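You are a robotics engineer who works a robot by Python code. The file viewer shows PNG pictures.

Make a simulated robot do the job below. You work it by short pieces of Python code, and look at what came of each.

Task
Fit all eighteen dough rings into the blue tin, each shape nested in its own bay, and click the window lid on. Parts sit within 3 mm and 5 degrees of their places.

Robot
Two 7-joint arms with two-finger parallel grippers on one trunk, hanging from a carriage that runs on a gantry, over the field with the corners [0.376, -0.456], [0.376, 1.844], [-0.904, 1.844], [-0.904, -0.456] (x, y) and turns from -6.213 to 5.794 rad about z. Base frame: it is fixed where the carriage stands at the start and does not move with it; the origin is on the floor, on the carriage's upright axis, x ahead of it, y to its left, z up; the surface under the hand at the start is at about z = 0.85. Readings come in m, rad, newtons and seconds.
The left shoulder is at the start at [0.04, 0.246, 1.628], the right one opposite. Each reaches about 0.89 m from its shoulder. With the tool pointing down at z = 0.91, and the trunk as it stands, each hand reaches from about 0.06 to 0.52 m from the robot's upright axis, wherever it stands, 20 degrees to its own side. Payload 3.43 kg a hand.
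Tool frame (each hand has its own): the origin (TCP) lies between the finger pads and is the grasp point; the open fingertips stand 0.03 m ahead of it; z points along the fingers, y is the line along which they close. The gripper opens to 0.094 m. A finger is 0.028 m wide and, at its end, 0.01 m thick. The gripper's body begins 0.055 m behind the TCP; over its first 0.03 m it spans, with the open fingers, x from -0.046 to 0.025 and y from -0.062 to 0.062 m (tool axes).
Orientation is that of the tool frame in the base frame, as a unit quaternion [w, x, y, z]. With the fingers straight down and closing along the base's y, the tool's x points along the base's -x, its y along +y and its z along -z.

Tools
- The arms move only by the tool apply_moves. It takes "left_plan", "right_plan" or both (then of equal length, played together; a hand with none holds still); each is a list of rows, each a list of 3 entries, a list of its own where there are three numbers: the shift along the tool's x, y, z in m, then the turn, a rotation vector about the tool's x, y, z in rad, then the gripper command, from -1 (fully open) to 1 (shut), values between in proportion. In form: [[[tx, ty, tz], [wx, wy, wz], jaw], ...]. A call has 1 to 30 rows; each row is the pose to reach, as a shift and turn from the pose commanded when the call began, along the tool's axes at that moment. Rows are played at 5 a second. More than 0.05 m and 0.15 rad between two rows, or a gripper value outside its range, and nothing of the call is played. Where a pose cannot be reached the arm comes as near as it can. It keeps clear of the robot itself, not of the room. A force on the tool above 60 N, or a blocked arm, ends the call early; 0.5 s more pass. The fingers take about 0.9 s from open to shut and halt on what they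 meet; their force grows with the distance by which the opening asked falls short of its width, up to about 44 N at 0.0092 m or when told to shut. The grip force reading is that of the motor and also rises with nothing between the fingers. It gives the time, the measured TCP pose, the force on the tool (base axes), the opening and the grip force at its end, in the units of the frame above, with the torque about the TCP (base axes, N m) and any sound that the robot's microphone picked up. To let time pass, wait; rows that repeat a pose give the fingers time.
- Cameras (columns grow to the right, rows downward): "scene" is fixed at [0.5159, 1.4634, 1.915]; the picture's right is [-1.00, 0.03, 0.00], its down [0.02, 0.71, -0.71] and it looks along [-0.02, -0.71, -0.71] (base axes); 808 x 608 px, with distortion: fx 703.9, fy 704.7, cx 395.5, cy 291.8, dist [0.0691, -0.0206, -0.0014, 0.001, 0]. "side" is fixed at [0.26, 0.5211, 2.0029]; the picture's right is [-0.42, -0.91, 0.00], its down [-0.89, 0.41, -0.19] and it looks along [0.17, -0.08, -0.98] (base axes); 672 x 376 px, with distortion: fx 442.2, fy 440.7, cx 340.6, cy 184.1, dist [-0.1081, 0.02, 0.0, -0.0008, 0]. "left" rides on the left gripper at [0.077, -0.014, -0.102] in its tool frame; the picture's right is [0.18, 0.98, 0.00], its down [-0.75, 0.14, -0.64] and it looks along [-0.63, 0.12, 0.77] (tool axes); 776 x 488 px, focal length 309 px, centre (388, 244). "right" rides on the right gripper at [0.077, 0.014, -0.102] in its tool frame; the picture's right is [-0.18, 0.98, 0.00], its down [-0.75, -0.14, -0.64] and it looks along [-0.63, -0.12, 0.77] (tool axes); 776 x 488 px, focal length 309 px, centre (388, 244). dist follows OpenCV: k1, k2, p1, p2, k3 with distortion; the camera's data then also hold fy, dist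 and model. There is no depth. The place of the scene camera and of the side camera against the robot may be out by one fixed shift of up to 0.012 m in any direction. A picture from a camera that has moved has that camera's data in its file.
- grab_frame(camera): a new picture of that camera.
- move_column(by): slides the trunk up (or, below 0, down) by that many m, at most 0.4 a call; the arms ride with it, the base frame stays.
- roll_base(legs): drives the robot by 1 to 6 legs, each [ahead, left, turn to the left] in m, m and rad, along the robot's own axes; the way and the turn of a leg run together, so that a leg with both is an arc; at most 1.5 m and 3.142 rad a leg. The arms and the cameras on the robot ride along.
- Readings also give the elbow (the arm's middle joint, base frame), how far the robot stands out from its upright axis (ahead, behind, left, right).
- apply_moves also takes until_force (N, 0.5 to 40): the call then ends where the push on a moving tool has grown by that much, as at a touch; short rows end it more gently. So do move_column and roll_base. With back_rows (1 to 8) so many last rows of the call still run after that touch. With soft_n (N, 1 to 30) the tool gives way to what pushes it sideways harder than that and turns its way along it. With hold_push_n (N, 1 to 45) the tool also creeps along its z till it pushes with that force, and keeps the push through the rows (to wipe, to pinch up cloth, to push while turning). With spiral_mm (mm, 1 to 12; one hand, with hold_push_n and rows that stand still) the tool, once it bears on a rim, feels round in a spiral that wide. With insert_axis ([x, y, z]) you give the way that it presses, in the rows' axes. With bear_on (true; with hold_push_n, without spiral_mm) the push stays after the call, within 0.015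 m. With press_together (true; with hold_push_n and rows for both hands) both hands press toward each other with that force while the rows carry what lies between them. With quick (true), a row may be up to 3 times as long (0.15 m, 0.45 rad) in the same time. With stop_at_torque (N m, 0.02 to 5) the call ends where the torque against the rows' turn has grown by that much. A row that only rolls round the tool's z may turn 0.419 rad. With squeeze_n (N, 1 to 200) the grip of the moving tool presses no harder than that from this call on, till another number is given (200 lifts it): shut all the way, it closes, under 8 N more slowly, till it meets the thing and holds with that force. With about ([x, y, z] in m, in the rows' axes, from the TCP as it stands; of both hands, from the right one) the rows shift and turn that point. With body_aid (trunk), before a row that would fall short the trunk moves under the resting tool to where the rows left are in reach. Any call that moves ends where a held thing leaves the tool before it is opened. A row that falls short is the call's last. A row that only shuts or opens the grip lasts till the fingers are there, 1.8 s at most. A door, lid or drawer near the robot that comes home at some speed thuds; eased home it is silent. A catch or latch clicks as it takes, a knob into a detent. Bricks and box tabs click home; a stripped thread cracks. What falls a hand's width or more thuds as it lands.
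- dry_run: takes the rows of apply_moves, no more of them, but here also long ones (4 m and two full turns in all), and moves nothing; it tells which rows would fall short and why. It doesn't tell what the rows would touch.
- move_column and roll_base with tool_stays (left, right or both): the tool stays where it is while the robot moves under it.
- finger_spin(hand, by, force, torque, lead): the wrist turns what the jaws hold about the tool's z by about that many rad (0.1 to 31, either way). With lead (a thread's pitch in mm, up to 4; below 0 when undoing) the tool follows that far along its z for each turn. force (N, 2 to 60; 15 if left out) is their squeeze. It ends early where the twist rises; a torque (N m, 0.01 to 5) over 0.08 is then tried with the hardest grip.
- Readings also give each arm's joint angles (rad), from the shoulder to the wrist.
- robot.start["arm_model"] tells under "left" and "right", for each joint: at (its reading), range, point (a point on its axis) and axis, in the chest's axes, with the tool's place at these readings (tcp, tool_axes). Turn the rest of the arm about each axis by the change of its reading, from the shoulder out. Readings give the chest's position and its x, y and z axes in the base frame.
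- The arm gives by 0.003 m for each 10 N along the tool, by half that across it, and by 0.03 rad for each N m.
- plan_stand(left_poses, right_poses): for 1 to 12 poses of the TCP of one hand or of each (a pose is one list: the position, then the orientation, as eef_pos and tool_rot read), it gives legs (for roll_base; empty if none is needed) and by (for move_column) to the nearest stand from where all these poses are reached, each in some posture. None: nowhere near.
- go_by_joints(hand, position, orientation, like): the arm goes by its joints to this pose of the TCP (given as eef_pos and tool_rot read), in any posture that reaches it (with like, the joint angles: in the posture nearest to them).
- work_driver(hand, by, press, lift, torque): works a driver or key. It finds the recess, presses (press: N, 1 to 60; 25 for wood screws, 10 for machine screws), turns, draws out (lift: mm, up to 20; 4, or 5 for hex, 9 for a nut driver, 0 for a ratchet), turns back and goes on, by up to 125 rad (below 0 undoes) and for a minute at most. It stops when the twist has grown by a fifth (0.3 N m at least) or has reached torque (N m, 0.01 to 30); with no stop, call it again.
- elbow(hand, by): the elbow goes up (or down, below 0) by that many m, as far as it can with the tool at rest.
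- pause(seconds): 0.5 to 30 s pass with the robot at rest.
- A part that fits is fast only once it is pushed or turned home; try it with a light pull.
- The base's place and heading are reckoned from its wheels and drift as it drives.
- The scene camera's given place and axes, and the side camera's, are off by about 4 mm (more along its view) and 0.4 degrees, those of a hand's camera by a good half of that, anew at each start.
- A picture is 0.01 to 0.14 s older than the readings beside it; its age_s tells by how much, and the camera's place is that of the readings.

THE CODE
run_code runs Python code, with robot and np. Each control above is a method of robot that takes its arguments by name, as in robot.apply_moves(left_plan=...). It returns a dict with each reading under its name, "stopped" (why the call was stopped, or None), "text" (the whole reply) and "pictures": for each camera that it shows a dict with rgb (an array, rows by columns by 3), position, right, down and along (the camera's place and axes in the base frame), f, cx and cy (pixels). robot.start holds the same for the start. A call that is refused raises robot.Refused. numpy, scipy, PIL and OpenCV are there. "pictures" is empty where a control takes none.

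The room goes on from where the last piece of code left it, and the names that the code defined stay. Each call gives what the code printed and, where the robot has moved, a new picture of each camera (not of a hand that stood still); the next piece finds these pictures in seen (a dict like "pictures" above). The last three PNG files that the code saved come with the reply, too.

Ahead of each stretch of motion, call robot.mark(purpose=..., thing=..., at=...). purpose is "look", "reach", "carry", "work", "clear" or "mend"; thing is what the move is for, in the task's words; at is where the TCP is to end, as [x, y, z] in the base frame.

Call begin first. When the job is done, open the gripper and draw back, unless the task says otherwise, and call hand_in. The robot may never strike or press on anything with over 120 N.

Request:
begin()

```text
The code runs in /workdir/runs/start0.
time: 0.0
left_eef_pos: [0.243, 0.3069, 1.1548]
left_tool_rot: [0.001, 0.0, 1.0, -0.001]
left_wrist_force: [0.6, 0.2, -0.7]
left_torque: [0.0, 0.01, 0.03]
left_finger_gap: 0.0938
left_grip_force: 0.1
left_joint angles: [-0.548, -0.023, 0.126, 2.262, 0.312, -1.723, -0.428]
left_elbow: [-0.1103, 0.2432, 1.3232]
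right_eef_pos: [0.4636, 0.0179, 1.1805]
right_tool_rot: [-0.001, 0.0, 1.0, 0.001]
right_wrist_force: [0.2, 0.5, -0.7]
right_torque: [0.02, -0.03, 0.03]
right_finger_gap: 0.094
right_grip_force: 0.0
right_joint angles: [0.297, -0.159, -0.581, 1.47, 0.143, -1.806, 0.459]
right_elbow: [0.1634, -0.1742, 1.3181]
trunk travel left (down, up): [-0.781, 0.0]
robot x, y, heading: [-0.0016, 0.0015, -0.0]
stands out: [0.515, 0.177, 0.37, 0.312]
chest position: [-0.0006, 0.0001, 1.6282]
chest axes: [[1.0, 0.0, 0.0], [0.0, 1.0, 0.0], [0.0, 0.0, 1.0]]
at 0 s; pictures: scene, right, left, side
```

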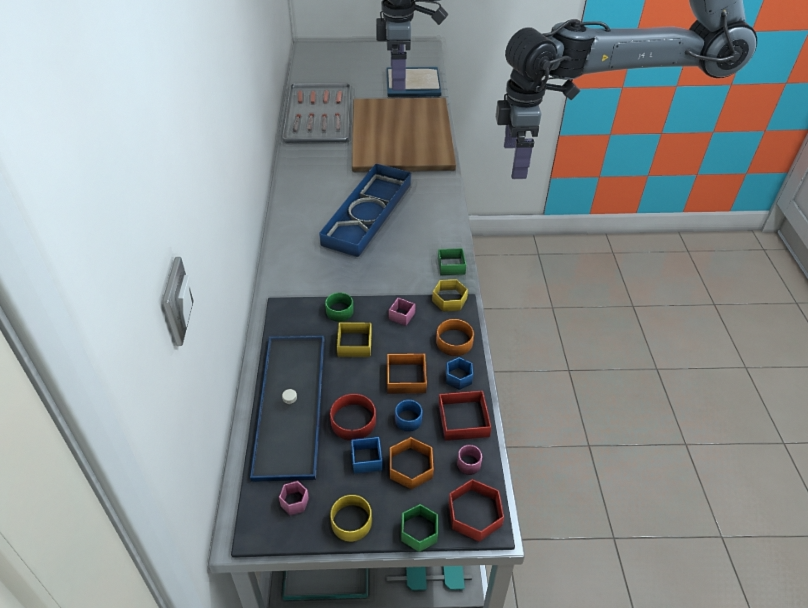

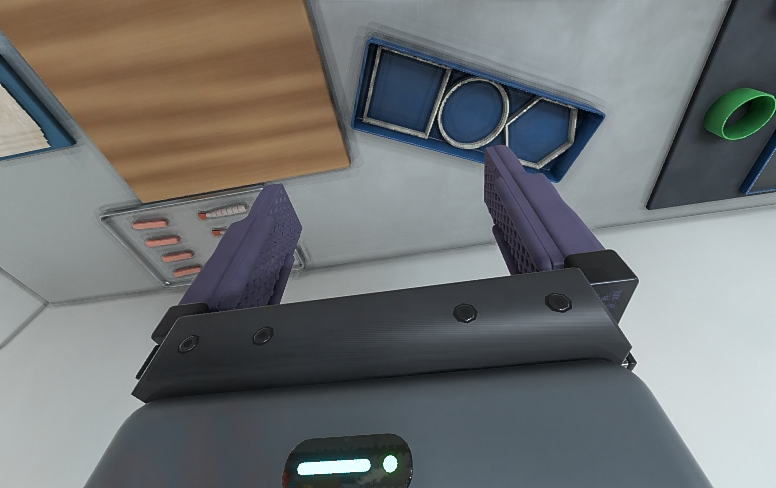

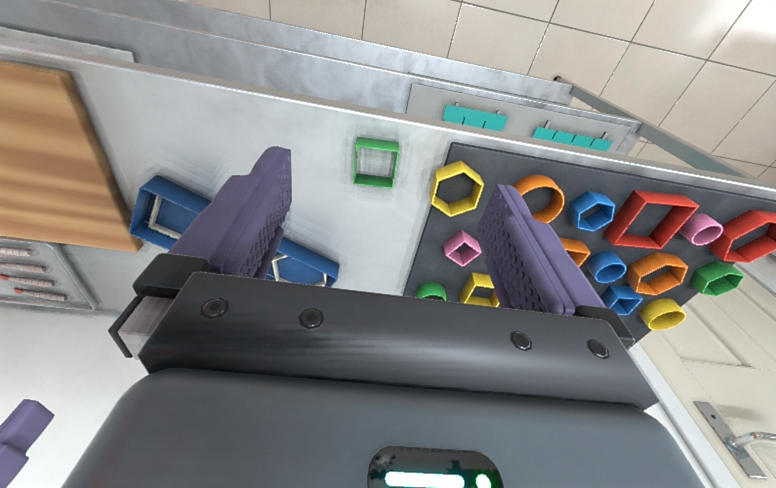

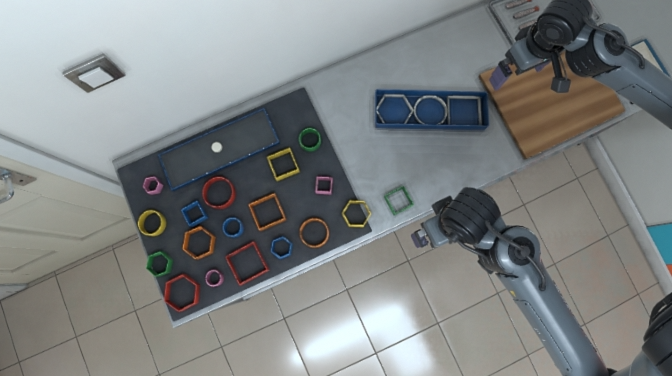

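```python
import cv2, json
from PIL import Image
S=robot.start
print(S.keys())
for k,v in S.items():
    if k not in('pictures','text'): print(k,v)
for n,p in S['pictures'].items():
    print(n,{k:(v if k!='rgb' else v.shape) for k,v in p.items()})
def crop(p,box,s,name):
    im=p['rgb'] if isinstance(p,dict) else p
    x0,y0,x1,y1=box
    c=cv2.resize(im[y0:y1,x0:x1],None,fx=s,fy=s,interpolation=cv2.INTER_CUBIC)
    Image.fromarray(c).save(name)
P0=S['pictures']
crop(P0['scene'],(220,230,530,570),4,'a.png')
crop(P0['scene'],(300,150,430,270),8,'b.png')
crop(P0['right'],(340,20,620,200),5,'c.png')
```

```text
dict_keys(['stopped', 'text', 'time', 'left_eef_pos', 'left_tool_rot', 'left_wrist_force', 'left_torque', 'left_finger_gap', 'left_grip_force', 'left_joint angles', 'left_elbow', 'right_eef_pos', 'right_tool_rot', 'right_wrist_force', 'right_torque', 'right_finger_gap', 'right_grip_force', 'right_joint angles', 'right_elbow', 'trunk travel left (down, up)', 'robot x, y, heading', 'stands out', 'chest position', 'chest axes', 'pictures', 'arm_model'])
stopped None
time 0.0
left_eef_pos [0.243, 0.3069, 1.1548]
left_tool_rot [0.001, 0.0, 1.0, -0.001]
left_wrist_force [0.6, 0.2, -0.7]
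left_torque [0.0, 0.01, 0.03]
left_finger_gap 0.0938
left_grip_force 0.1
left_joint angles [-0.548, -0.023, 0.126, 2.262, 0.312, -1.723, -0.428]
left_elbow [-0.1103, 0.2432, 1.3232]
right_eef_pos [0.4636, 0.0179, 1.1805]
right_tool_rot [-0.001, 0.0, 1.0, 0.001]
right_wrist_force [0.2, 0.5, -0.7]
right_torque [0.02, -0.03, 0.03]
right_finger_gap 0.094
right_grip_force 0.0
right_joint angles [0.297, -0.159, -0.581, 1.47, 0.143, -1.806, 0.459]
right_elbow [0.1634, -0.1742, 1.3181]
trunk travel left (down, up) [-0.781, 0.0]
robot x, y, heading [-0.0016, 0.0015, -0.0]
stands out [0.515, 0.177, 0.37, 0.312]
chest position [-0.0006, 0.0001, 1.6282]
chest axes [[1.0, 0.0, 0.0], [0.0, 1.0, 0.0], [0.0, 0.0, 1.0]]
arm_model {'left': {'at': [-0.54856, -0.02217, 0.12549, 2.26247, 0.31206, -1.72247, -0.42726], 'range': [[-1.15192, 2.96706], [-0.40143, 2.56563], [-2.56563, 2.56563], [0.03491, 2.51327], [-1.46608, 1.46608], [-2.00713, 2.00713], [-3.00197, 3.00197]], 'point': [[0.04, 0.1732, 0.0], [0.04, 0.2462, 0.0], [-0.013, 0.2439, -0.0867], [-0.1102, 0.2426, -0.3053], [0.1725, 0.2758, -0.2955], [0.2428, 0.3078, -0.2836], [0.2428, 0.3078, -0.3386]], 'axis': [[0.0, -1.0, 0.0], [0.8533, 0.0, -0.5214], [0.5213, 0.0222, 0.8531], [0.1183, -0.9919, -0.0464], [-0.1376, -0.0627, 0.9885], [0.4145, -0.9101, 0.0], [0.0, 0.0, 1.0]], 'slides': [False, False, False, False, False, False, False], 'tcp': [0.2428, 0.3078, -0.4736], 'tool_axes': [[-1.0, -0.0001, 0.0], [-0.0001, 1.0, 0.0], [0.0, 0.0, -1.0]]}, 'right': {'at': [0.29671, -0.15952, -0.58067, 1.46939, 0.14399, -1.80572, 0.45902], 'range': [[-1.15192, 2.96706], [-0.40143, 2.56563], [-2.56563, 2.56563], [0.03491, 2.51327], [-1.46608, 1.46608], [-2.00713, 2.00713], [-3.00197, 3.00197]], 'point': [[0.04, -0.1732, 0.0], [0.04, -0.2462, 0.0], [0.0693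, -0.23, -0.0959], [0.162, -0.1754, -0.3096], [0.3948, -0.0151, -0.2748], [0.4629, 0.0186, -0.2566], [0.4629, 0.0186, -0.3116]], 'axis': [[0.0, -1.0, 0.0], [-0.9563, 0.0, -0.2924], [0.2887, 0.1588, -0.9442], [0.5635, -0.8254, 0.0334], [0.2089, 0.1032, -0.9725], [0.443, -0.8965, 0.0], [0.0001, 0.0001, -1.0]], 'slides': [False, False, False, False, False, False, False], 'tcp': [0.4629, 0.0186, -0.4466], 'tool_axes': [[-1.0, 0.0, -0.0001], [0.0, 1.0, 0.0001], [0.0001, 0.0001, -1.0]]}}
scene {'position': array([0.5159, 1.4634, 1.915 ]), 'right': array([-0.9996,  0.0293,  0.    ]), 'down': array([ 0.0207,  0.7071, -0.7068]), 'along': array([-0.0207, -0.7065, -0.7074]), 'f': 703.9, 'cx': 395.5, 'cy': 291.8, 'fy': 704.7, 'dist': array([ 0.0691, -0.0206, -0.0014,  0.001 ,  0.    ]), 'model': 'radial', 'age_s': 0.1, 'rgb': (608, 808, 3)}
right {'position': array([0.3863, 0.0335, 1.2836]), 'right': array([1.842e-01, 9.829e-01, 3.000e-04]), 'down': array([ 0.7538, -0.1415,  0.6417]), 'along': array([ 0.6308, -0.118 , -0.7669]), 'f': 308.9, 'cx': 388.0, 'cy': 244.0, 'age_s': 0.023, 'rgb': (488, 776, 3)}
left {'position': array([0.166 , 0.2936, 1.255 ]), 'right': array([-0.1838,  0.983 ,  0.0011]), 'down': array([0.7539, 0.1402, 0.6418]), 'along': array([ 0.6307,  0.1188, -0.7668]), 'f': 308.9, 'cx': 388.0, 'cy': 244.0, 'age_s': 0.038, 'rgb': (488, 776, 3)}
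side {'position': array([0.26  , 0.5211, 2.0029]), 'right': array([-0.4182, -0.9084,  0.    ]), 'down': array([-0.8915,  0.4105, -0.1915]), 'along': array([ 0.1739, -0.0801, -0.9815]), 'f': 442.2, 'cx': 340.6, 'cy': 184.1, 'fy': 440.7, 'dist': array([-0.1081,  0.02  ,  0.    , -0.0008,  0.    ]), 'model': 'radial', 'age_s': 0.077, 'rgb': (376, 672, 3)}
at 0 s; pictures: a.png, b.png, c.png
```

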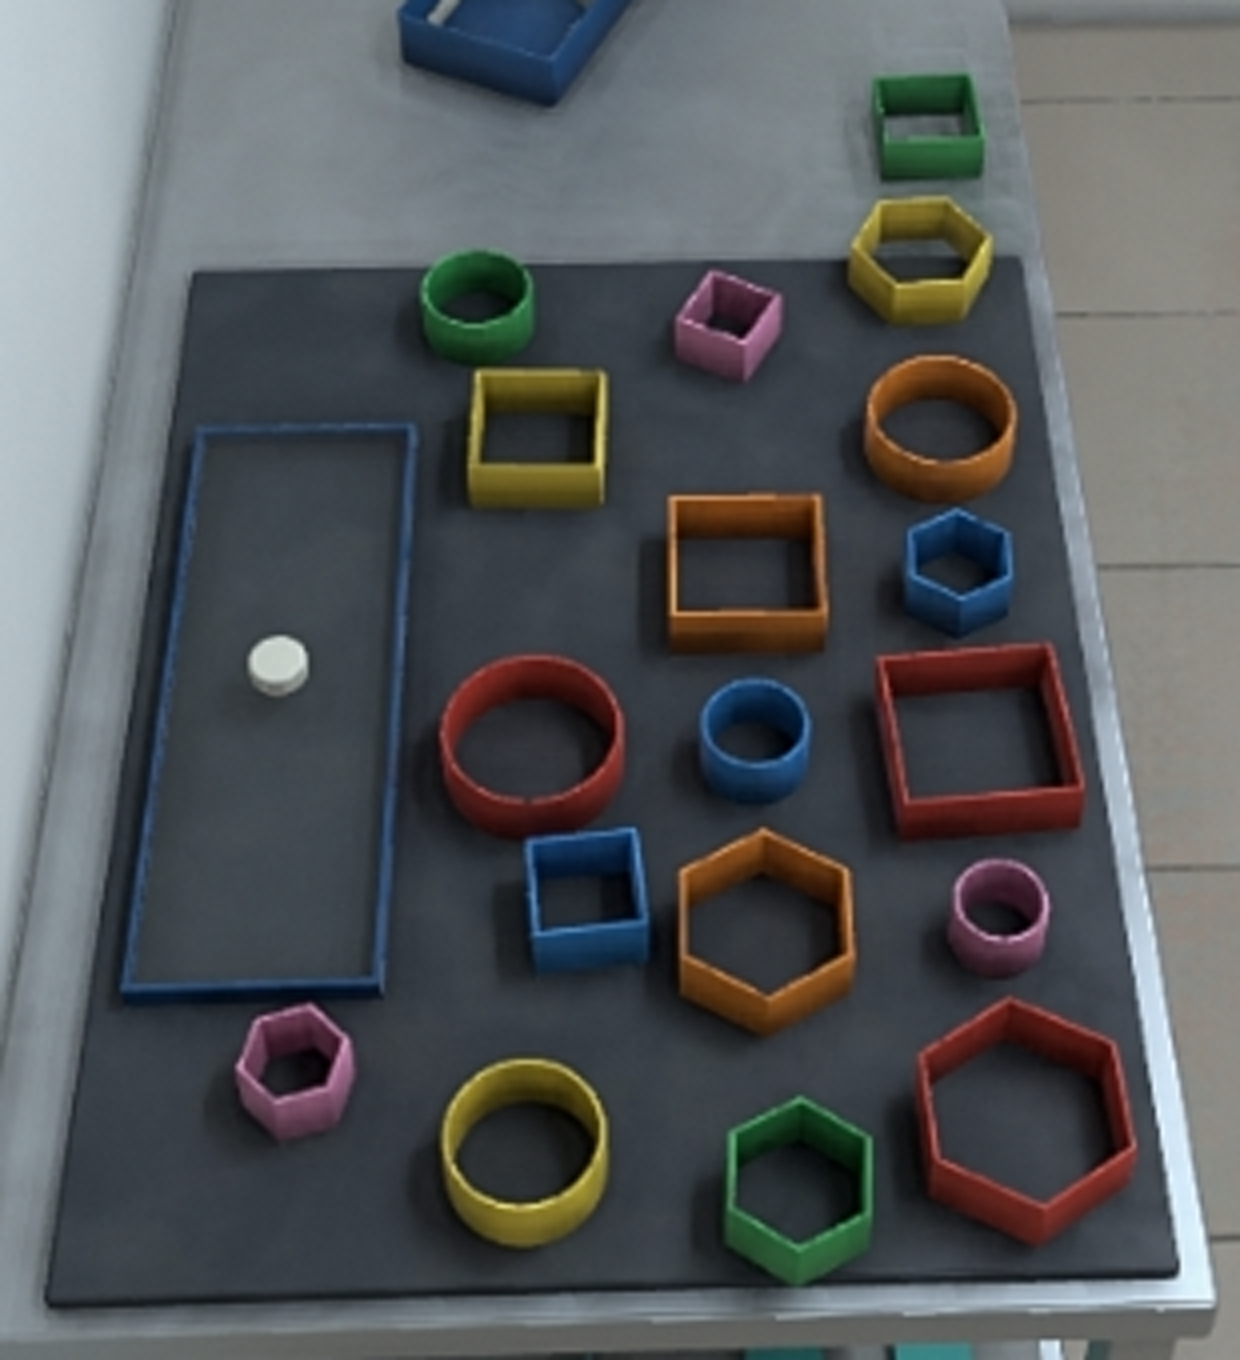

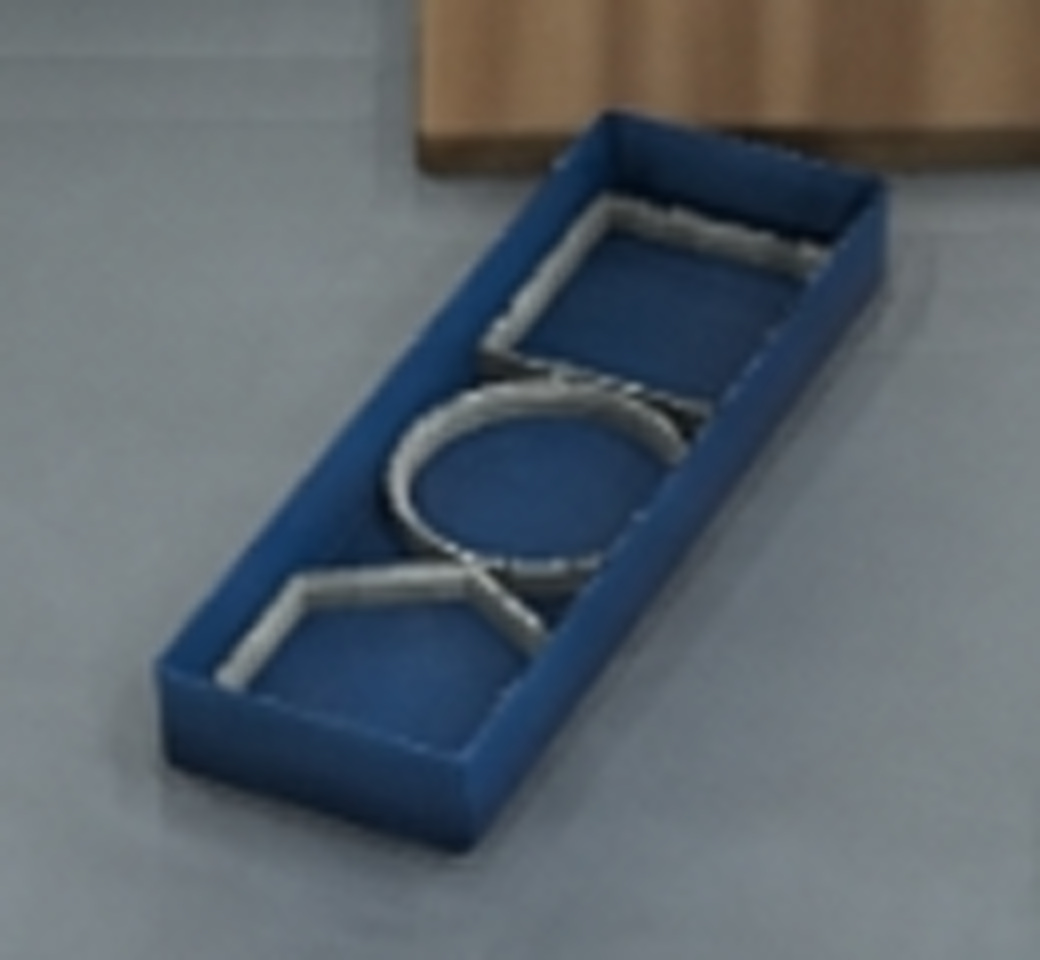

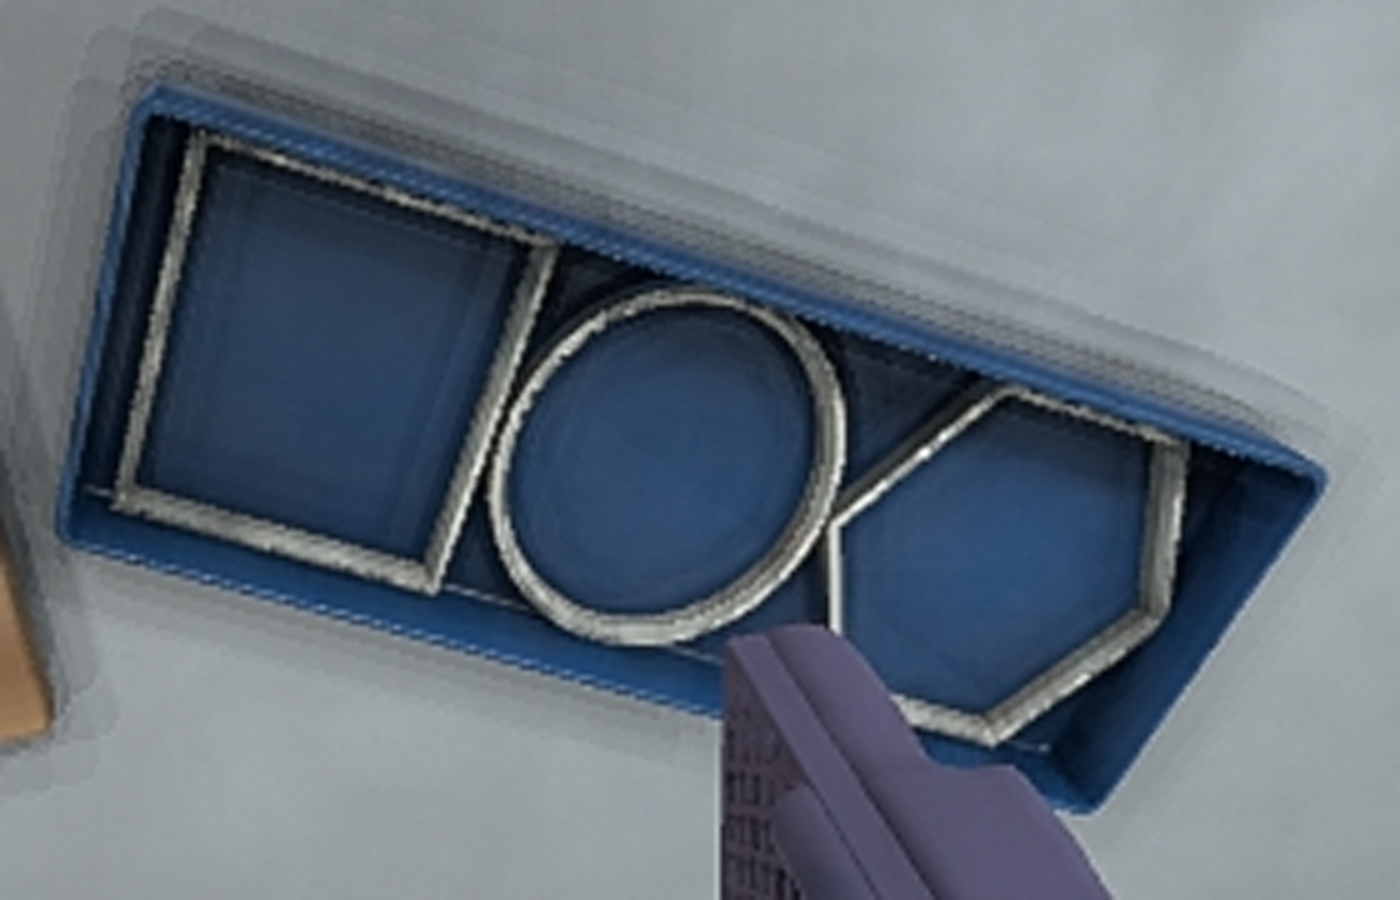

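```python
crop(P0['side'],(100,70,430,330),4,'a.png')
crop(P0['side'],(360,70,500,150),9,'b.png')
crop(P0['left'],(330,120,776,350),3.4,'c.png')
```

```text
at 0 s; pictures: a.png, b.png, c.png
```

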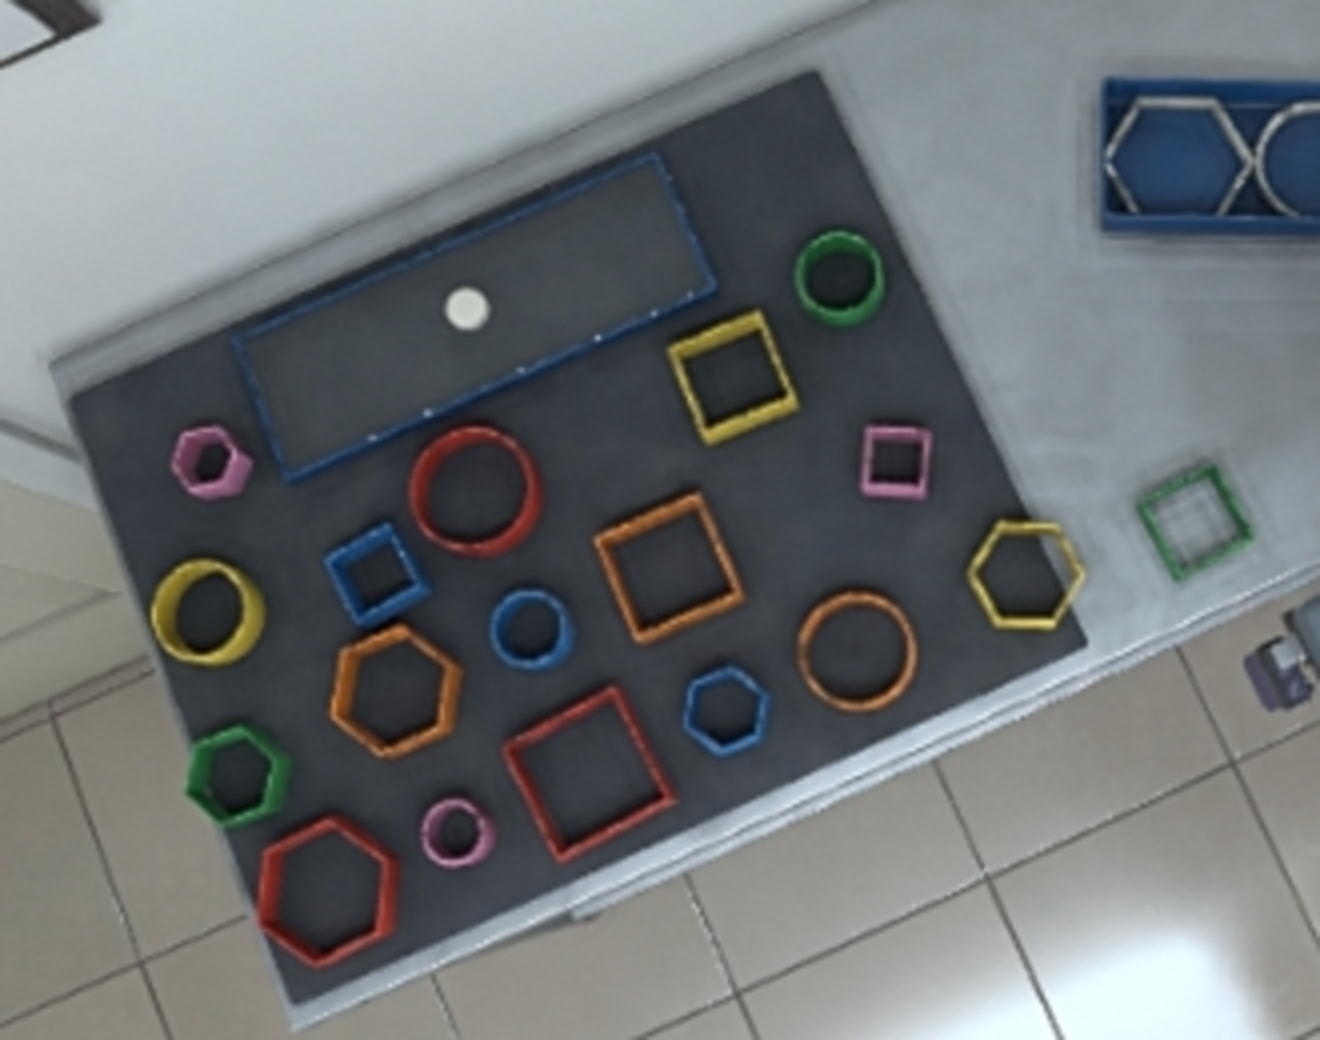

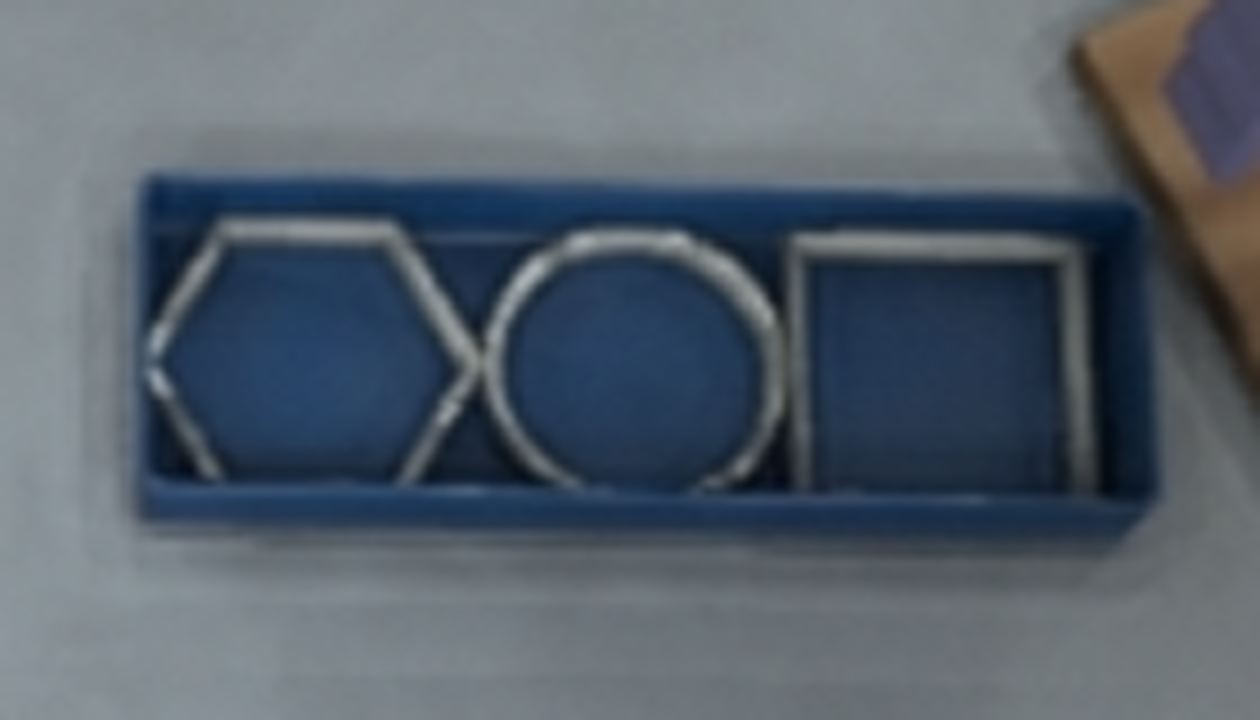

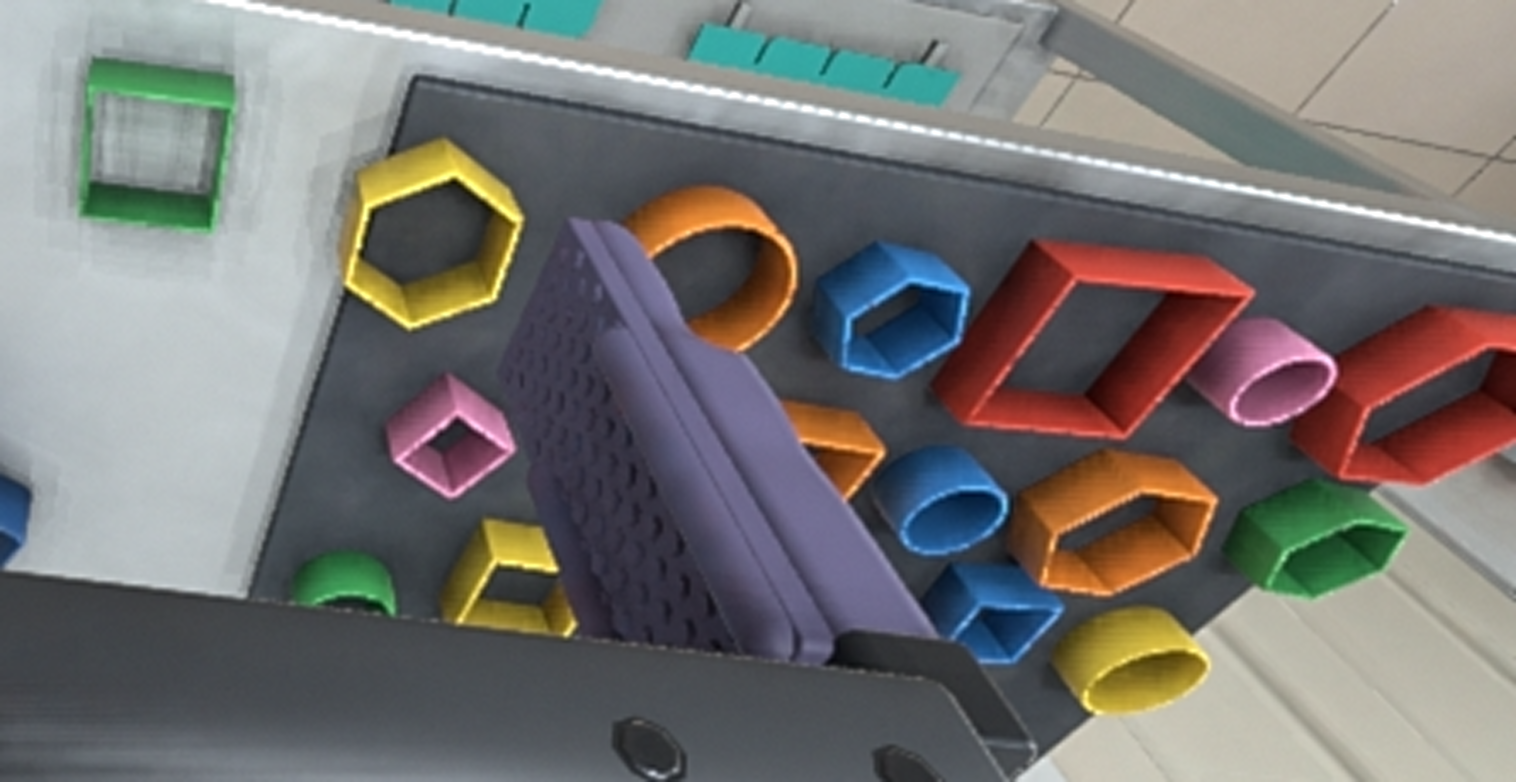

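```python
from scipy.optimize import least_squares
from scipy.spatial.transform import Rotation as Rot
class Cam:
    def __init__(s,p):
        s.rgb=p['rgb']; s.pos=np.array(p['position'],float)
        R=np.array([p['right'],p['down'],p['along']],float)
        U,_,Vt=np.linalg.svd(R); s.R=U@Vt
        s.f=p['f']; s.fy=p.get('fy',p['f']); s.cx=p['cx']; s.cy=p['cy']
        s.dist=np.array(p['dist'],float) if p.get('dist') is not None else np.zeros(5)
    def copy(s):
        import copy; c=copy.copy(s); return c
    def proj(s,X):
        X=np.asarray(X,float); Y=(X-s.pos)@s.R.T
        x=Y[...,0]/Y[...,2]; y=Y[...,1]/Y[...,2]
        k1,k2,p1,p2,k3=s.dist; r2=x*x+y*y
        d=1+k1*r2+k2*r2**2+k3*r2**3
        xd=x*d+2*p1*x*y+p2*(r2+2*x*x); yd=y*d+p1*(r2+2*y*y)+2*p2*x*y
        return np.stack([s.f*xd+s.cx,s.fy*yd+s.cy],-1)
    def ray(s,uv):
        uv=np.asarray(uv,float); sh=uv.shape[:-1]
        K=np.array([[s.f,0,s.cx],[0,s.fy,s.cy],[0,0,1]])
        n=cv2.undistortPoints(uv.reshape(-1,1,2),K,s.dist).reshape(-1,2)
        d=np.c_[n,np.ones(len(n))]@s.R
        return (d/np.linalg.norm(d,axis=1,keepdims=True)).reshape(sh+(3,))
    def onz(s,uv,z):
        d=s.ray(uv); t=(z-s.pos[2])/d[...,2]
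        return s.pos+d*t[...,None]
C0={n:Cam(p) for n,p in P0.items()}
def tri(obs):
    A=np.zeros((3,3));b=np.zeros(3)
    for c,uv in obs:
        d=c.ray(uv);M=np.eye(3)-np.outer(d,d);A+=M;b+=M@c.pos
    X=np.linalg.solve(A,b)
    return X,[np.round(c.proj(X)-uv,1) for c,uv in obs]
def uc(x,y,x0,y0,s): return np.array([x0+(x+.5)/s-.5,y0+(y+.5)/s-.5])
sc=lambda x,y:(C0['scene'],uc(x,y,220,230,4))
sd=lambda x,y:(C0['side'],uc(x,y,100,70,4))
lf=lambda x,y:(C0['left'],uc(x,y,330,120,3.4))
np.set_printoptions(precision=4,suppress=True,linewidth=160)
print('mat',tri([sc(1022,258),sd(1088,645),lf(414,76)]))
print('mat',tri([sc(192,272),sd(818,70)]))
print('mat',tri([sc(48,1300),sd(72,398)]))
print('mat',tri([sc(1178,1272),sd(297,1003)]))
print('redsq top',tri([sc(1054,646),sd(676,800),lf(1075,278)]))
print('redsq top',tri([sc(1084,788),sd(560,860),lf(1252,293)]))
print('redsq top',tri([sc(897,800),sd(503,745),lf(1125,438)]))
print('redsq top',tri([sc(877,657),sd(614,686),lf(967,425)]))
print('knob',tri([sc(278,658),sd(466,308)]))
sc2=lambda x,y:(C0['scene'],uc(x,y,300,150,8))
sd2=lambda x,y:(C0['side'],uc(x,y,360,70,9))
rt=lambda x,y:(C0['right'],uc(x,y,340,20,5))
print('tin',tri([sc2(158,662),sd2(146,176),rt(1098,812)]))
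print('tin',tri([sc2(468,762),sd2(140,482),rt(1328,478)]))
print('tin',tri([sc2(886,182),sd2(1160,498),rt(140,105)]))
print('tin',tri([sc2(610,110),sd2(1140,202),rt(58,540)]))
print('bay',tri([sc2(606,198),sd2(1085,242),rt(115,505)]))
print('bay',tri([sc2(482,345),sd2(790,236),rt(435,592)]))
print('bay',tri([sc2(295,578),sd2(392,222)]))
```

```text
mat (array([0.3142, 0.4068, 0.8443]), [array([0.1, 0.2]), array([-0.1,  1.4]), array([-2.2,  2.4])])
mat (array([0.7586, 0.4036, 0.8453]), [array([-0.7, -0.3]), array([0.1, 0.6])])
mat (array([0.7565, 0.9658, 0.8507]), [array([-1.1, -0.4]), array([0.1, 0.6])])
mat (array([0.3173, 0.9664, 0.8471]), [array([-0.8, -0.2]), array([0. , 0.5])])
redsq top (array([0.3324, 0.6894, 0.8827]), [array([ 0.9, -0.9]), array([-1.2,  1.7]), array([-5. ,  1.6])])
redsq top (array([0.3274, 0.7682, 0.8835]), [array([ 1.8, -0. ]), array([-0.4,  1.6]), array([-5.6,  3.2])])
redsq top (array([0.4082, 0.7738, 0.8846]), [array([2.3, 0.4]), array([-0.5,  1.7]), array([-5.4,  3.1])])
redsq top (array([0.413 , 0.6961, 0.8841]), [array([ 1.1, -0.2]), array([-0.8,  2. ]), array([-4.6,  2.3])])
knob (array([0.687 , 0.6869, 0.8824]), [array([-0.8, -0.3]), array([0.1, 0.6])])
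tin (array([0.6525, 0.2361, 0.8823]), [array([-0. , -0.3]), array([-0.2,  2.1]), array([-1.6,  3.5])])
tin (array([0.5653, 0.279 , 0.8807]), [array([-0.3, -0.5]), array([0.1, 2.3]), array([-1.7,  4.3])])
tin (array([0.435 , 0.0007, 0.8754]), [array([ 0.3, -0.7]), array([-0.2,  2.5]), array([-0.4,  7.4])])
tin (array([ 0.5229, -0.0424,  0.8729]), [array([-0.3, -0.3]), array([-0.1,  2.1]), array([-0.5,  3.6])])
bay (array([ 0.5243, -0.03  ,  0.8489]), [array([-0.1, -0.6]), array([-0.7,  2.2]), array([-1.4,  3.6])])
bay (array([0.5629, 0.055 , 0.8545]), [array([ 0. , -0.2]), array([-0.1,  1.8]), array([-0.9,  3.5])])
bay (array([0.6202, 0.1636, 0.8532]), [array([-1.1, -0.5]), array([0.2, 1. ])])
at 0 s; pictures: none, as the robot has not moved
```

```python
obs=[
 [sc(1022,258),sd(1088,645),lf(414,76)],
 [sc(192,272),sd(818,70)],[sc(48,1300),sd(72,398)],[sc(1178,1272),sd(297,1003)],
 [sc(1054,646),sd(676,800),lf(1075,278)],[sc(1084,788),sd(560,860),lf(1252,293)],[sc(897,800),sd(503,745),lf(1125,438)],[sc(877,657),sd(614,686),lf(967,425)],
 [sc(278,658),sd(466,308)],
 [sc2(158,662),sd2(146,176),rt(1098,812)],[sc2(468,762),sd2(140,482),rt(1328,478)],[sc2(886,182),sd2(1160,498),rt(140,105)],[sc2(610,110),sd2(1140,202),rt(58,540)],
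 [sc2(606,198),sd2(1085,242),rt(115,505)],[sc2(482,345),sd2(790,236),rt(435,592)],
 [sc(712,270),sd(931,426),lf(388,453)],[sc(782,292),sd(925,498),lf(450,418)],[sc(745,340),sd(860,496),lf(514,448)],[sc(675,318),sd(866,426),lf(452,498)],
 [sc(970,74),sd(1254,540),lf(85,88)],[sc(985,138),sd(1178,582),lf(237,105)],[sc(883,141),sd(1137,502),lf(215,230)],[sc(873,77),sd(1215,462),lf(80,218)],
]
names=['scene','side','left','right']
def adj(c,d):
    c=c.copy(); c.pos=c.pos+d[:3]; c.R=c.R@Rot.from_rotvec(d[3:6]).as_matrix().T; return c
nm={id(C0[n]):n for n in names}
X0=np.array([tri(o)[0] for o in obs])
def res(p):
    sh=p[:3]; D={n:p[3+6*i:9+6*i].copy() for i,n in enumerate(names)}
    r=[sh/0.007]
    for n in names:
        s=1 if n in('scene','side') else .6
        r+= [D[n][:3]/(0.003*s),D[n][3:]/(0.005*s)]
    for n in('scene','side'): D[n][:3]+=sh
    cs={n:adj(C0[n],D[n]) for n in names}
    X=p[27:].reshape(-1,3)
    for o,x in zip(obs,X):
        for c,uv in o: r.append((cs[nm[id(c)]].proj(x)-uv)/0.6)
    r.append((X[:4,2]-X[:4,2].mean())/0.001); r.append((X[4:8,2]-X[4:8,2].mean())/0.001); r.append((X[9:13,2]-X[9:13,2].mean())/0.001)
    res.cs=cs
    return np.concatenate(r)
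o=least_squares(res,np.r_[np.zeros(27),X0.ravel()],loss='soft_l1')
print(o.x[:3]);print(o.x[3:27].reshape(4,6));print(o.x[27:].reshape(-1,3)); print(np.std(res(o.x)))
C1=res.cs
```

```text
[-0.0064 -0.0023 -0.0015]
[[-0.0008  0.0004  0.0004 -0.0051  0.0042  0.0023]
 [-0.0001 -0.0009 -0.0007  0.0016  0.003   0.0007]
 [-0.0001  0.     -0.0001 -0.0006 -0.0004 -0.0047]
 [ 0.0004  0.0001  0.0002  0.0004 -0.0004  0.0002]]
[[ 0.3069  0.4047  0.8555]
 [ 0.7458  0.404   0.8551]
 [ 0.7436  0.9616  0.8553]
 [ 0.3069  0.9615  0.8552]
 [ 0.3262  0.6848  0.8899]
 [ 0.3209  0.7624  0.8898]
 [ 0.4002  0.7681  0.8903]
 [ 0.4053  0.6912  0.8903]
 [ 0.6751  0.6841  0.8889]
 [ 0.6436  0.2344  0.8888]
 [ 0.5575  0.276   0.888 ]
 [ 0.4277  0.0039  0.8881]
 [ 0.5143 -0.0374  0.888 ]
 [ 0.516  -0.0249  0.8633]
 [ 0.5542  0.0565  0.866 ]
 [ 0.4728  0.44    0.8858]
 [ 0.4389  0.4599  0.8911]
 [ 0.4562  0.4954  0.8897]
 [ 0.492   0.4775  0.8895]
 [ 0.3244  0.2805  0.8783]
 [ 0.3206  0.3367  0.8801]
 [ 0.3754  0.3385  0.8786]
 [ 0.3784  0.2839  0.8794]]
0.7756440309008159
at 0 s; pictures: none, as the robot has not moved
```

```python
import time, os
print(os.cpu_count())
NS={'sq':4,'hex':6,'rd':40}
def poly(shape,w,yaw):
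    n=NS[shape]; R=w/2/np.cos(np.pi/n) if shape!='rd' else w/2*1.001
    a=yaw+np.pi/n+np.arange(n)*2*np.pi/n     # face normals at yaw + k*2pi/n
    return np.c_[R*np.cos(a),R*np.sin(a)]
def ring_faces(shape,c,yaw,w,t,h,campos,Rm=None):
    """returns dict of lists (inner,outer,top): (verts, weights{basis:wt}); c = centre of the bottom"""
    n=NS[shape]; po=poly(shape,w,yaw); pi_=poly(shape,w-2*t,yaw)
    Rm=np.eye(3) if Rm is None else Rm
    T=lambda p,z:np.c_[p,np.full(len(p),z)]@Rm.T+c
    ob,ot,ib,it=T(po,0),T(po,h),T(pi_,0),T(pi_,h)
    inner=[];outer=[]
    for k in range(n):
        j=(k+1)%n; a=yaw+(k+1)*2*np.pi/n; nn=Rm@np.array([np.cos(a),np.sin(a),0])
        b=k if shape!='rd' else k//4
        if nn@(campos-ob[k])>0: outer.append((np.array([ob[k],ob[j],ot[j],ot[k]]),'o%d'%b))
        if nn@(campos-ib[k])<0: inner.append((np.array([ib[k],ib[j],it[j],it[k]]),'i%d'%b))
    top=[(np.array([ot[k],ot[(k+1)%n],it[(k+1)%n],it[k]]),'t') for k in range(n)]
    return [(ib,'floor')],inner,outer,top
def raster(cam,faces,box,ss,labels):
    x0,y0,x1,y1=box
    L=np.zeros(((y1-y0)*ss,(x1-x0)*ss),np.uint8)
    allv=cam.proj(np.concatenate([f[0] for f in faces])); 
    allv=np.round((((allv-[x0,y0])+.5)*ss-.5)*16).astype(np.int32); i=0
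    for v,l in faces:
        if l not in labels: labels[l]=len(labels)+1
        cv2.fillConvexPoly(L,allv[i:i+len(v)],labels[l],8,4); i+=len(v)
    return L
def paint(L,cols,ss,sig):
    lut=np.zeros((256,3),np.float32); lut[:len(cols)]=cols
    im=cv2.resize(lut[L],(L.shape[1]//ss,L.shape[0]//ss),interpolation=cv2.INTER_AREA)
    return cv2.GaussianBlur(im,(0,0),sig)
class View:
    def __init__(s,cam,facefn,p,sig=0.7,ss=6,margin=3,mask=None):
        s.cam=cam;s.fn=facefn;s.sig=sig;s.ss=ss;s.margin=margin;s.mask=mask;s.setup(p)
    def setup(s,p):
        f=s.fn(p,s.cam); uv=s.cam.proj(np.concatenate([x[0] for x in f]))
        H,W=s.cam.rgb.shape[:2]; m=s.margin+3
        s.box=(int(max(0,uv[:,0].min()-m)),int(max(0,uv[:,1].min()-m)),int(min(W,uv[:,0].max()+m+1)),int(min(H,uv[:,1].max()+m+1)))
        x0,y0,x1,y1=s.box; s.img=s.cam.rgb[y0:y1,x0:x1].astype(np.float32)
        s.labels={}; L=raster(s.cam,f,s.box,s.ss,s.labels); n=len(s.labels)+1
        sz=(x1-x0,y1-y0)
        B=np.stack([cv2.GaussianBlur(cv2.resize((L==k).astype(np.float32),sz,interpolation=cv2.INTER_AREA),(0,0),s.sig) for k in range(n)],-1)
        edge=(B.max(-1)<0.9).astype(np.uint8)
        k=2*s.margin-1
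        s.sel=cv2.dilate(edge,cv2.getStructuringElement(cv2.MORPH_ELLIPSE,(k,k)))>0
        if s.mask is not None: s.sel&=s.mask[y0:y1,x0:x1]
        A=B[s.sel]; Y=s.img[s.sel]; w=np.ones(len(A))
        for _ in range(3):
            Aw=A*w[:,None]; mu=Y.mean(0) if len(Y) else np.zeros(3)
            s.cols=np.linalg.solve(Aw.T@A+0.02*np.eye(n),Aw.T@Y+0.02*mu)
            e=np.linalg.norm(A@s.cols-Y,axis=1); w=1/(1+(e/25)**2)
        s.w=np.sqrt(w); s.rms=np.sqrt(np.mean(e**2)) if len(e) else 0
    def render(s,p,cam=None):
        cam=cam or s.cam
        lab=dict(s.labels); f=[x for x in s.fn(p,cam) if x[1] in lab]
        return paint(raster(cam,f,s.box,s.ss,lab),s.cols,s.ss,s.sig)
    def res(s,p,cam=None):
        return ((s.render(p,cam)-s.img)[s.sel]*s.w[:,None]).ravel()
def gn(views,p,free,steps,iters=8,prior=None):
    p=np.array(p,float)
    for it in range(iters):
        for v in views: v.setup(p)
        r=np.concatenate([v.res(p) for v in views]); J=[]
        for i in free:
            d=np.zeros(len(p));d[i]=steps[i]
            J.append((np.concatenate([v.res(p+d) for v in views])-np.concatenate([v.res(p-d) for v in views]))/2)
        J=np.array(J,float).T; H=J.T@J
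        dx=-np.linalg.solve(H+1e-4*np.diag(np.diag(H))+1e-6*np.eye(len(free)),J.T@r)
        dx=np.clip(dx*1.3,-4,4)
        p[free]+=dx*np.array(steps)[free]
        if np.abs(dx).max()<0.04: break
    for v in views: v.setup(p)
    return p
def ringfn(shape):
    def fn(p,cam):   # x,y,ztop,yaw,w,t,h
        a,b,c,d=ring_faces(shape,np.array([p[0],p[1],p[2]-p[6]]),p[3],p[4],p[5],p[6],cam.pos)
        return a+b+c+d
    return fn
COL=['red','orange','yellow','green','blue','pink']
px={('red','sq'):(978,722,2),('orange','sq'):(746,553,0),('yellow','sq'):(538,418,-2),('green','sq'):(928,107,1),('blue','sq'):(587,881,4),('pink','sq'):(728,305,-26),
('red','rd'):(533,728,0),('orange','rd'):(941,408,0),('yellow','rd'):(525,1133,0),('green','rd'):(478,287,0),('blue','rd'):(755,722,0),('pink','rd'):(1000,898,0),
('red','hex'):(1027,1102,0),('orange','hex'):(766,912,0),('yellow','hex'):(921,240,35),('green','hex'):(799,1172,0),('blue','hex'):(959,553,0),('pink','hex'):(296,1054,15)}
W0=dict(zip(COL,[0.08,0.072,0.064,0.056,0.048,0.040]))
rings={}
t0=time.time()
for (col,sh),(x,y,yw) in px.items():
    X=C1['scene'].onz(uc(x,y,220,230,4),0.889)
    p=[X[0],X[1],0.889,np.radians(yw),W0[col],0.002,0.033]
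    vs=[View(C1[n],ringfn(sh),p,sig=0.8) for n in('scene','side')]
    st=[.0005,.0005,.0005,.015,.0008,.0005,.0008]
    p=gn(vs,p,[0,1,4]+([3] if sh!='rd' else []),st,6)
    p=gn(vs,p,[0,1,2,4,6]+([3] if sh!='rd' else []),st,8)
    rings[col,sh]=p
    print(col,sh,p[:3],np.degrees(p[3]).round(1),p[4:]*1000,'zb',round(p[2]-p[6],4),[round(float(v.rms),1) for v in vs])
print(time.time()-t0)
```

```text
2
red sq [0.3629 0.7274 0.8902] 4.1 [79.1206  2.     28.8907] zb 0.8614 [25.6, 19.5]
orange sq [0.462  0.6296 0.8886] -0.7 [70.8759  2.     27.4087] zb 0.8612 [28.9, 19.7]
yellow sq [0.5607 0.543  0.8883] -1.8 [62.8586  2.     23.3764] zb 0.8649 [25.4, 20.7]
green sq [0.3511 0.3173 0.8852] 1.7 [56.0068  2.     29.848 ] zb 0.8553 [21.7, 37.2]
blue sq [0.5363 0.8044 0.8901] 5.3 [47.053   2.     23.3481] zb 0.8667 [21.1, 18.4]
pink sq [0.4649 0.4689 0.8881] -28.9 [39.4115  2.     23.6168] zb 0.8645 [19.6, 19.2]
red rd [0.5605 0.7255 0.8897] 0.0 [79.2146  2.     25.9116] zb 0.8637 [25.6, 14.7]
orange rd [0.3631 0.542  0.8892] 0.0 [71.123   2.     23.5181] zb 0.8657 [23.7, 21.3]
yellow rd [0.5601 0.9166 0.8895] 0.0 [63.1487  2.     25.5835] zb 0.8639 [24.5, 24.6]
green rd [0.5929 0.4525 0.889 ] 0.0 [55.7806  2.     27.2354] zb 0.8618 [41.3, 13.8]
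blue rd [0.4617 0.7255 0.8899] 0.0 [47.2713  2.     25.6424] zb 0.8642 [20.0, 14.1]
pink rd [0.3628 0.8173 0.8896] 0.0 [39.4302  2.     24.3992] zb 0.8652 [24.9, 19.9]
red hex [0.3626 0.9079 0.8908] 2.5 [79.046   2.     28.7061] zb 0.8621 [26.1, 27.9]
orange hex [0.4615 0.8208 0.8895] -0.8 [71.1667  2.     23.4363] zb 0.8661 [24.7, 19.4]
yellow hex [0.3632 0.4237 0.8884] 33.8 [64.2943  2.     22.3579] zb 0.866 [37.4, 58.9]
green hex [0.4533 0.936  0.8908] -4.4 [55.0477  2.     26.1507] zb 0.8646 [23.1, 46.7]
blue hex [0.3629 0.6324 0.8893] -2.2 [47.4011  2.     31.077 ] zb 0.8582 [24.1, 18.7]
pink hex [0.6519 0.8804 0.8894] 19.1 [38.6412  2.     21.4769] zb 0.8679 [43.9, 32.1]
21.225585460662842
at 0 s; pictures: none, as the robot has not moved
```

```python
def overlay(cam,lines,box,s,name=None):
    x0,y0,x1,y1=box
    im=cv2.resize(cam.rgb[y0:y1,x0:x1],None,fx=s,fy=s,interpolation=cv2.INTER_CUBIC).copy()
    for X,col in lines:
        uv=(cam.proj(X)-[x0,y0]+.5)*s-.5
        cv2.polylines(im,[np.round(uv*16).astype(np.int32)],True,col,1,cv2.LINE_AA,4)
    if name: Image.fromarray(im).save(name)
    return im
def ring_lines(sh,p):
    o=poly(sh,p[4],p[3])+p[:2]; i=poly(sh,p[4]-2*p[5],p[3])+p[:2]
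    z=lambda a,h:np.c_[a,np.full(len(a),h)]
    return [(z(o,p[2]),(255,255,255)),(z(i,p[2]),(255,255,255)),(z(o,p[2]-p[6]),(0,255,255))]
ls=[]
for (c,sh),p in rings.items():
    q=p.copy(); q[6]=q[2]-0.857; ls+=ring_lines(sh,q)
overlay(C1['scene'],ls,(320,340,520,560),6,'a.png')
overlay(C1['left'],ls,(340,125,720,300),4,'b.png')
p=rings['red','sq']; v=View(C1['scene'],ringfn('sq'),p,sig=.8)
Image.fromarray(cv2.resize(np.hstack([v.img,v.render(p)]).clip(0,255).astype(np.uint8),None,fx=10,fy=10,interpolation=cv2.INTER_NEAREST)).save('c.png')
```

```text
at 0 s; pictures: a.png, b.png, c.png
```

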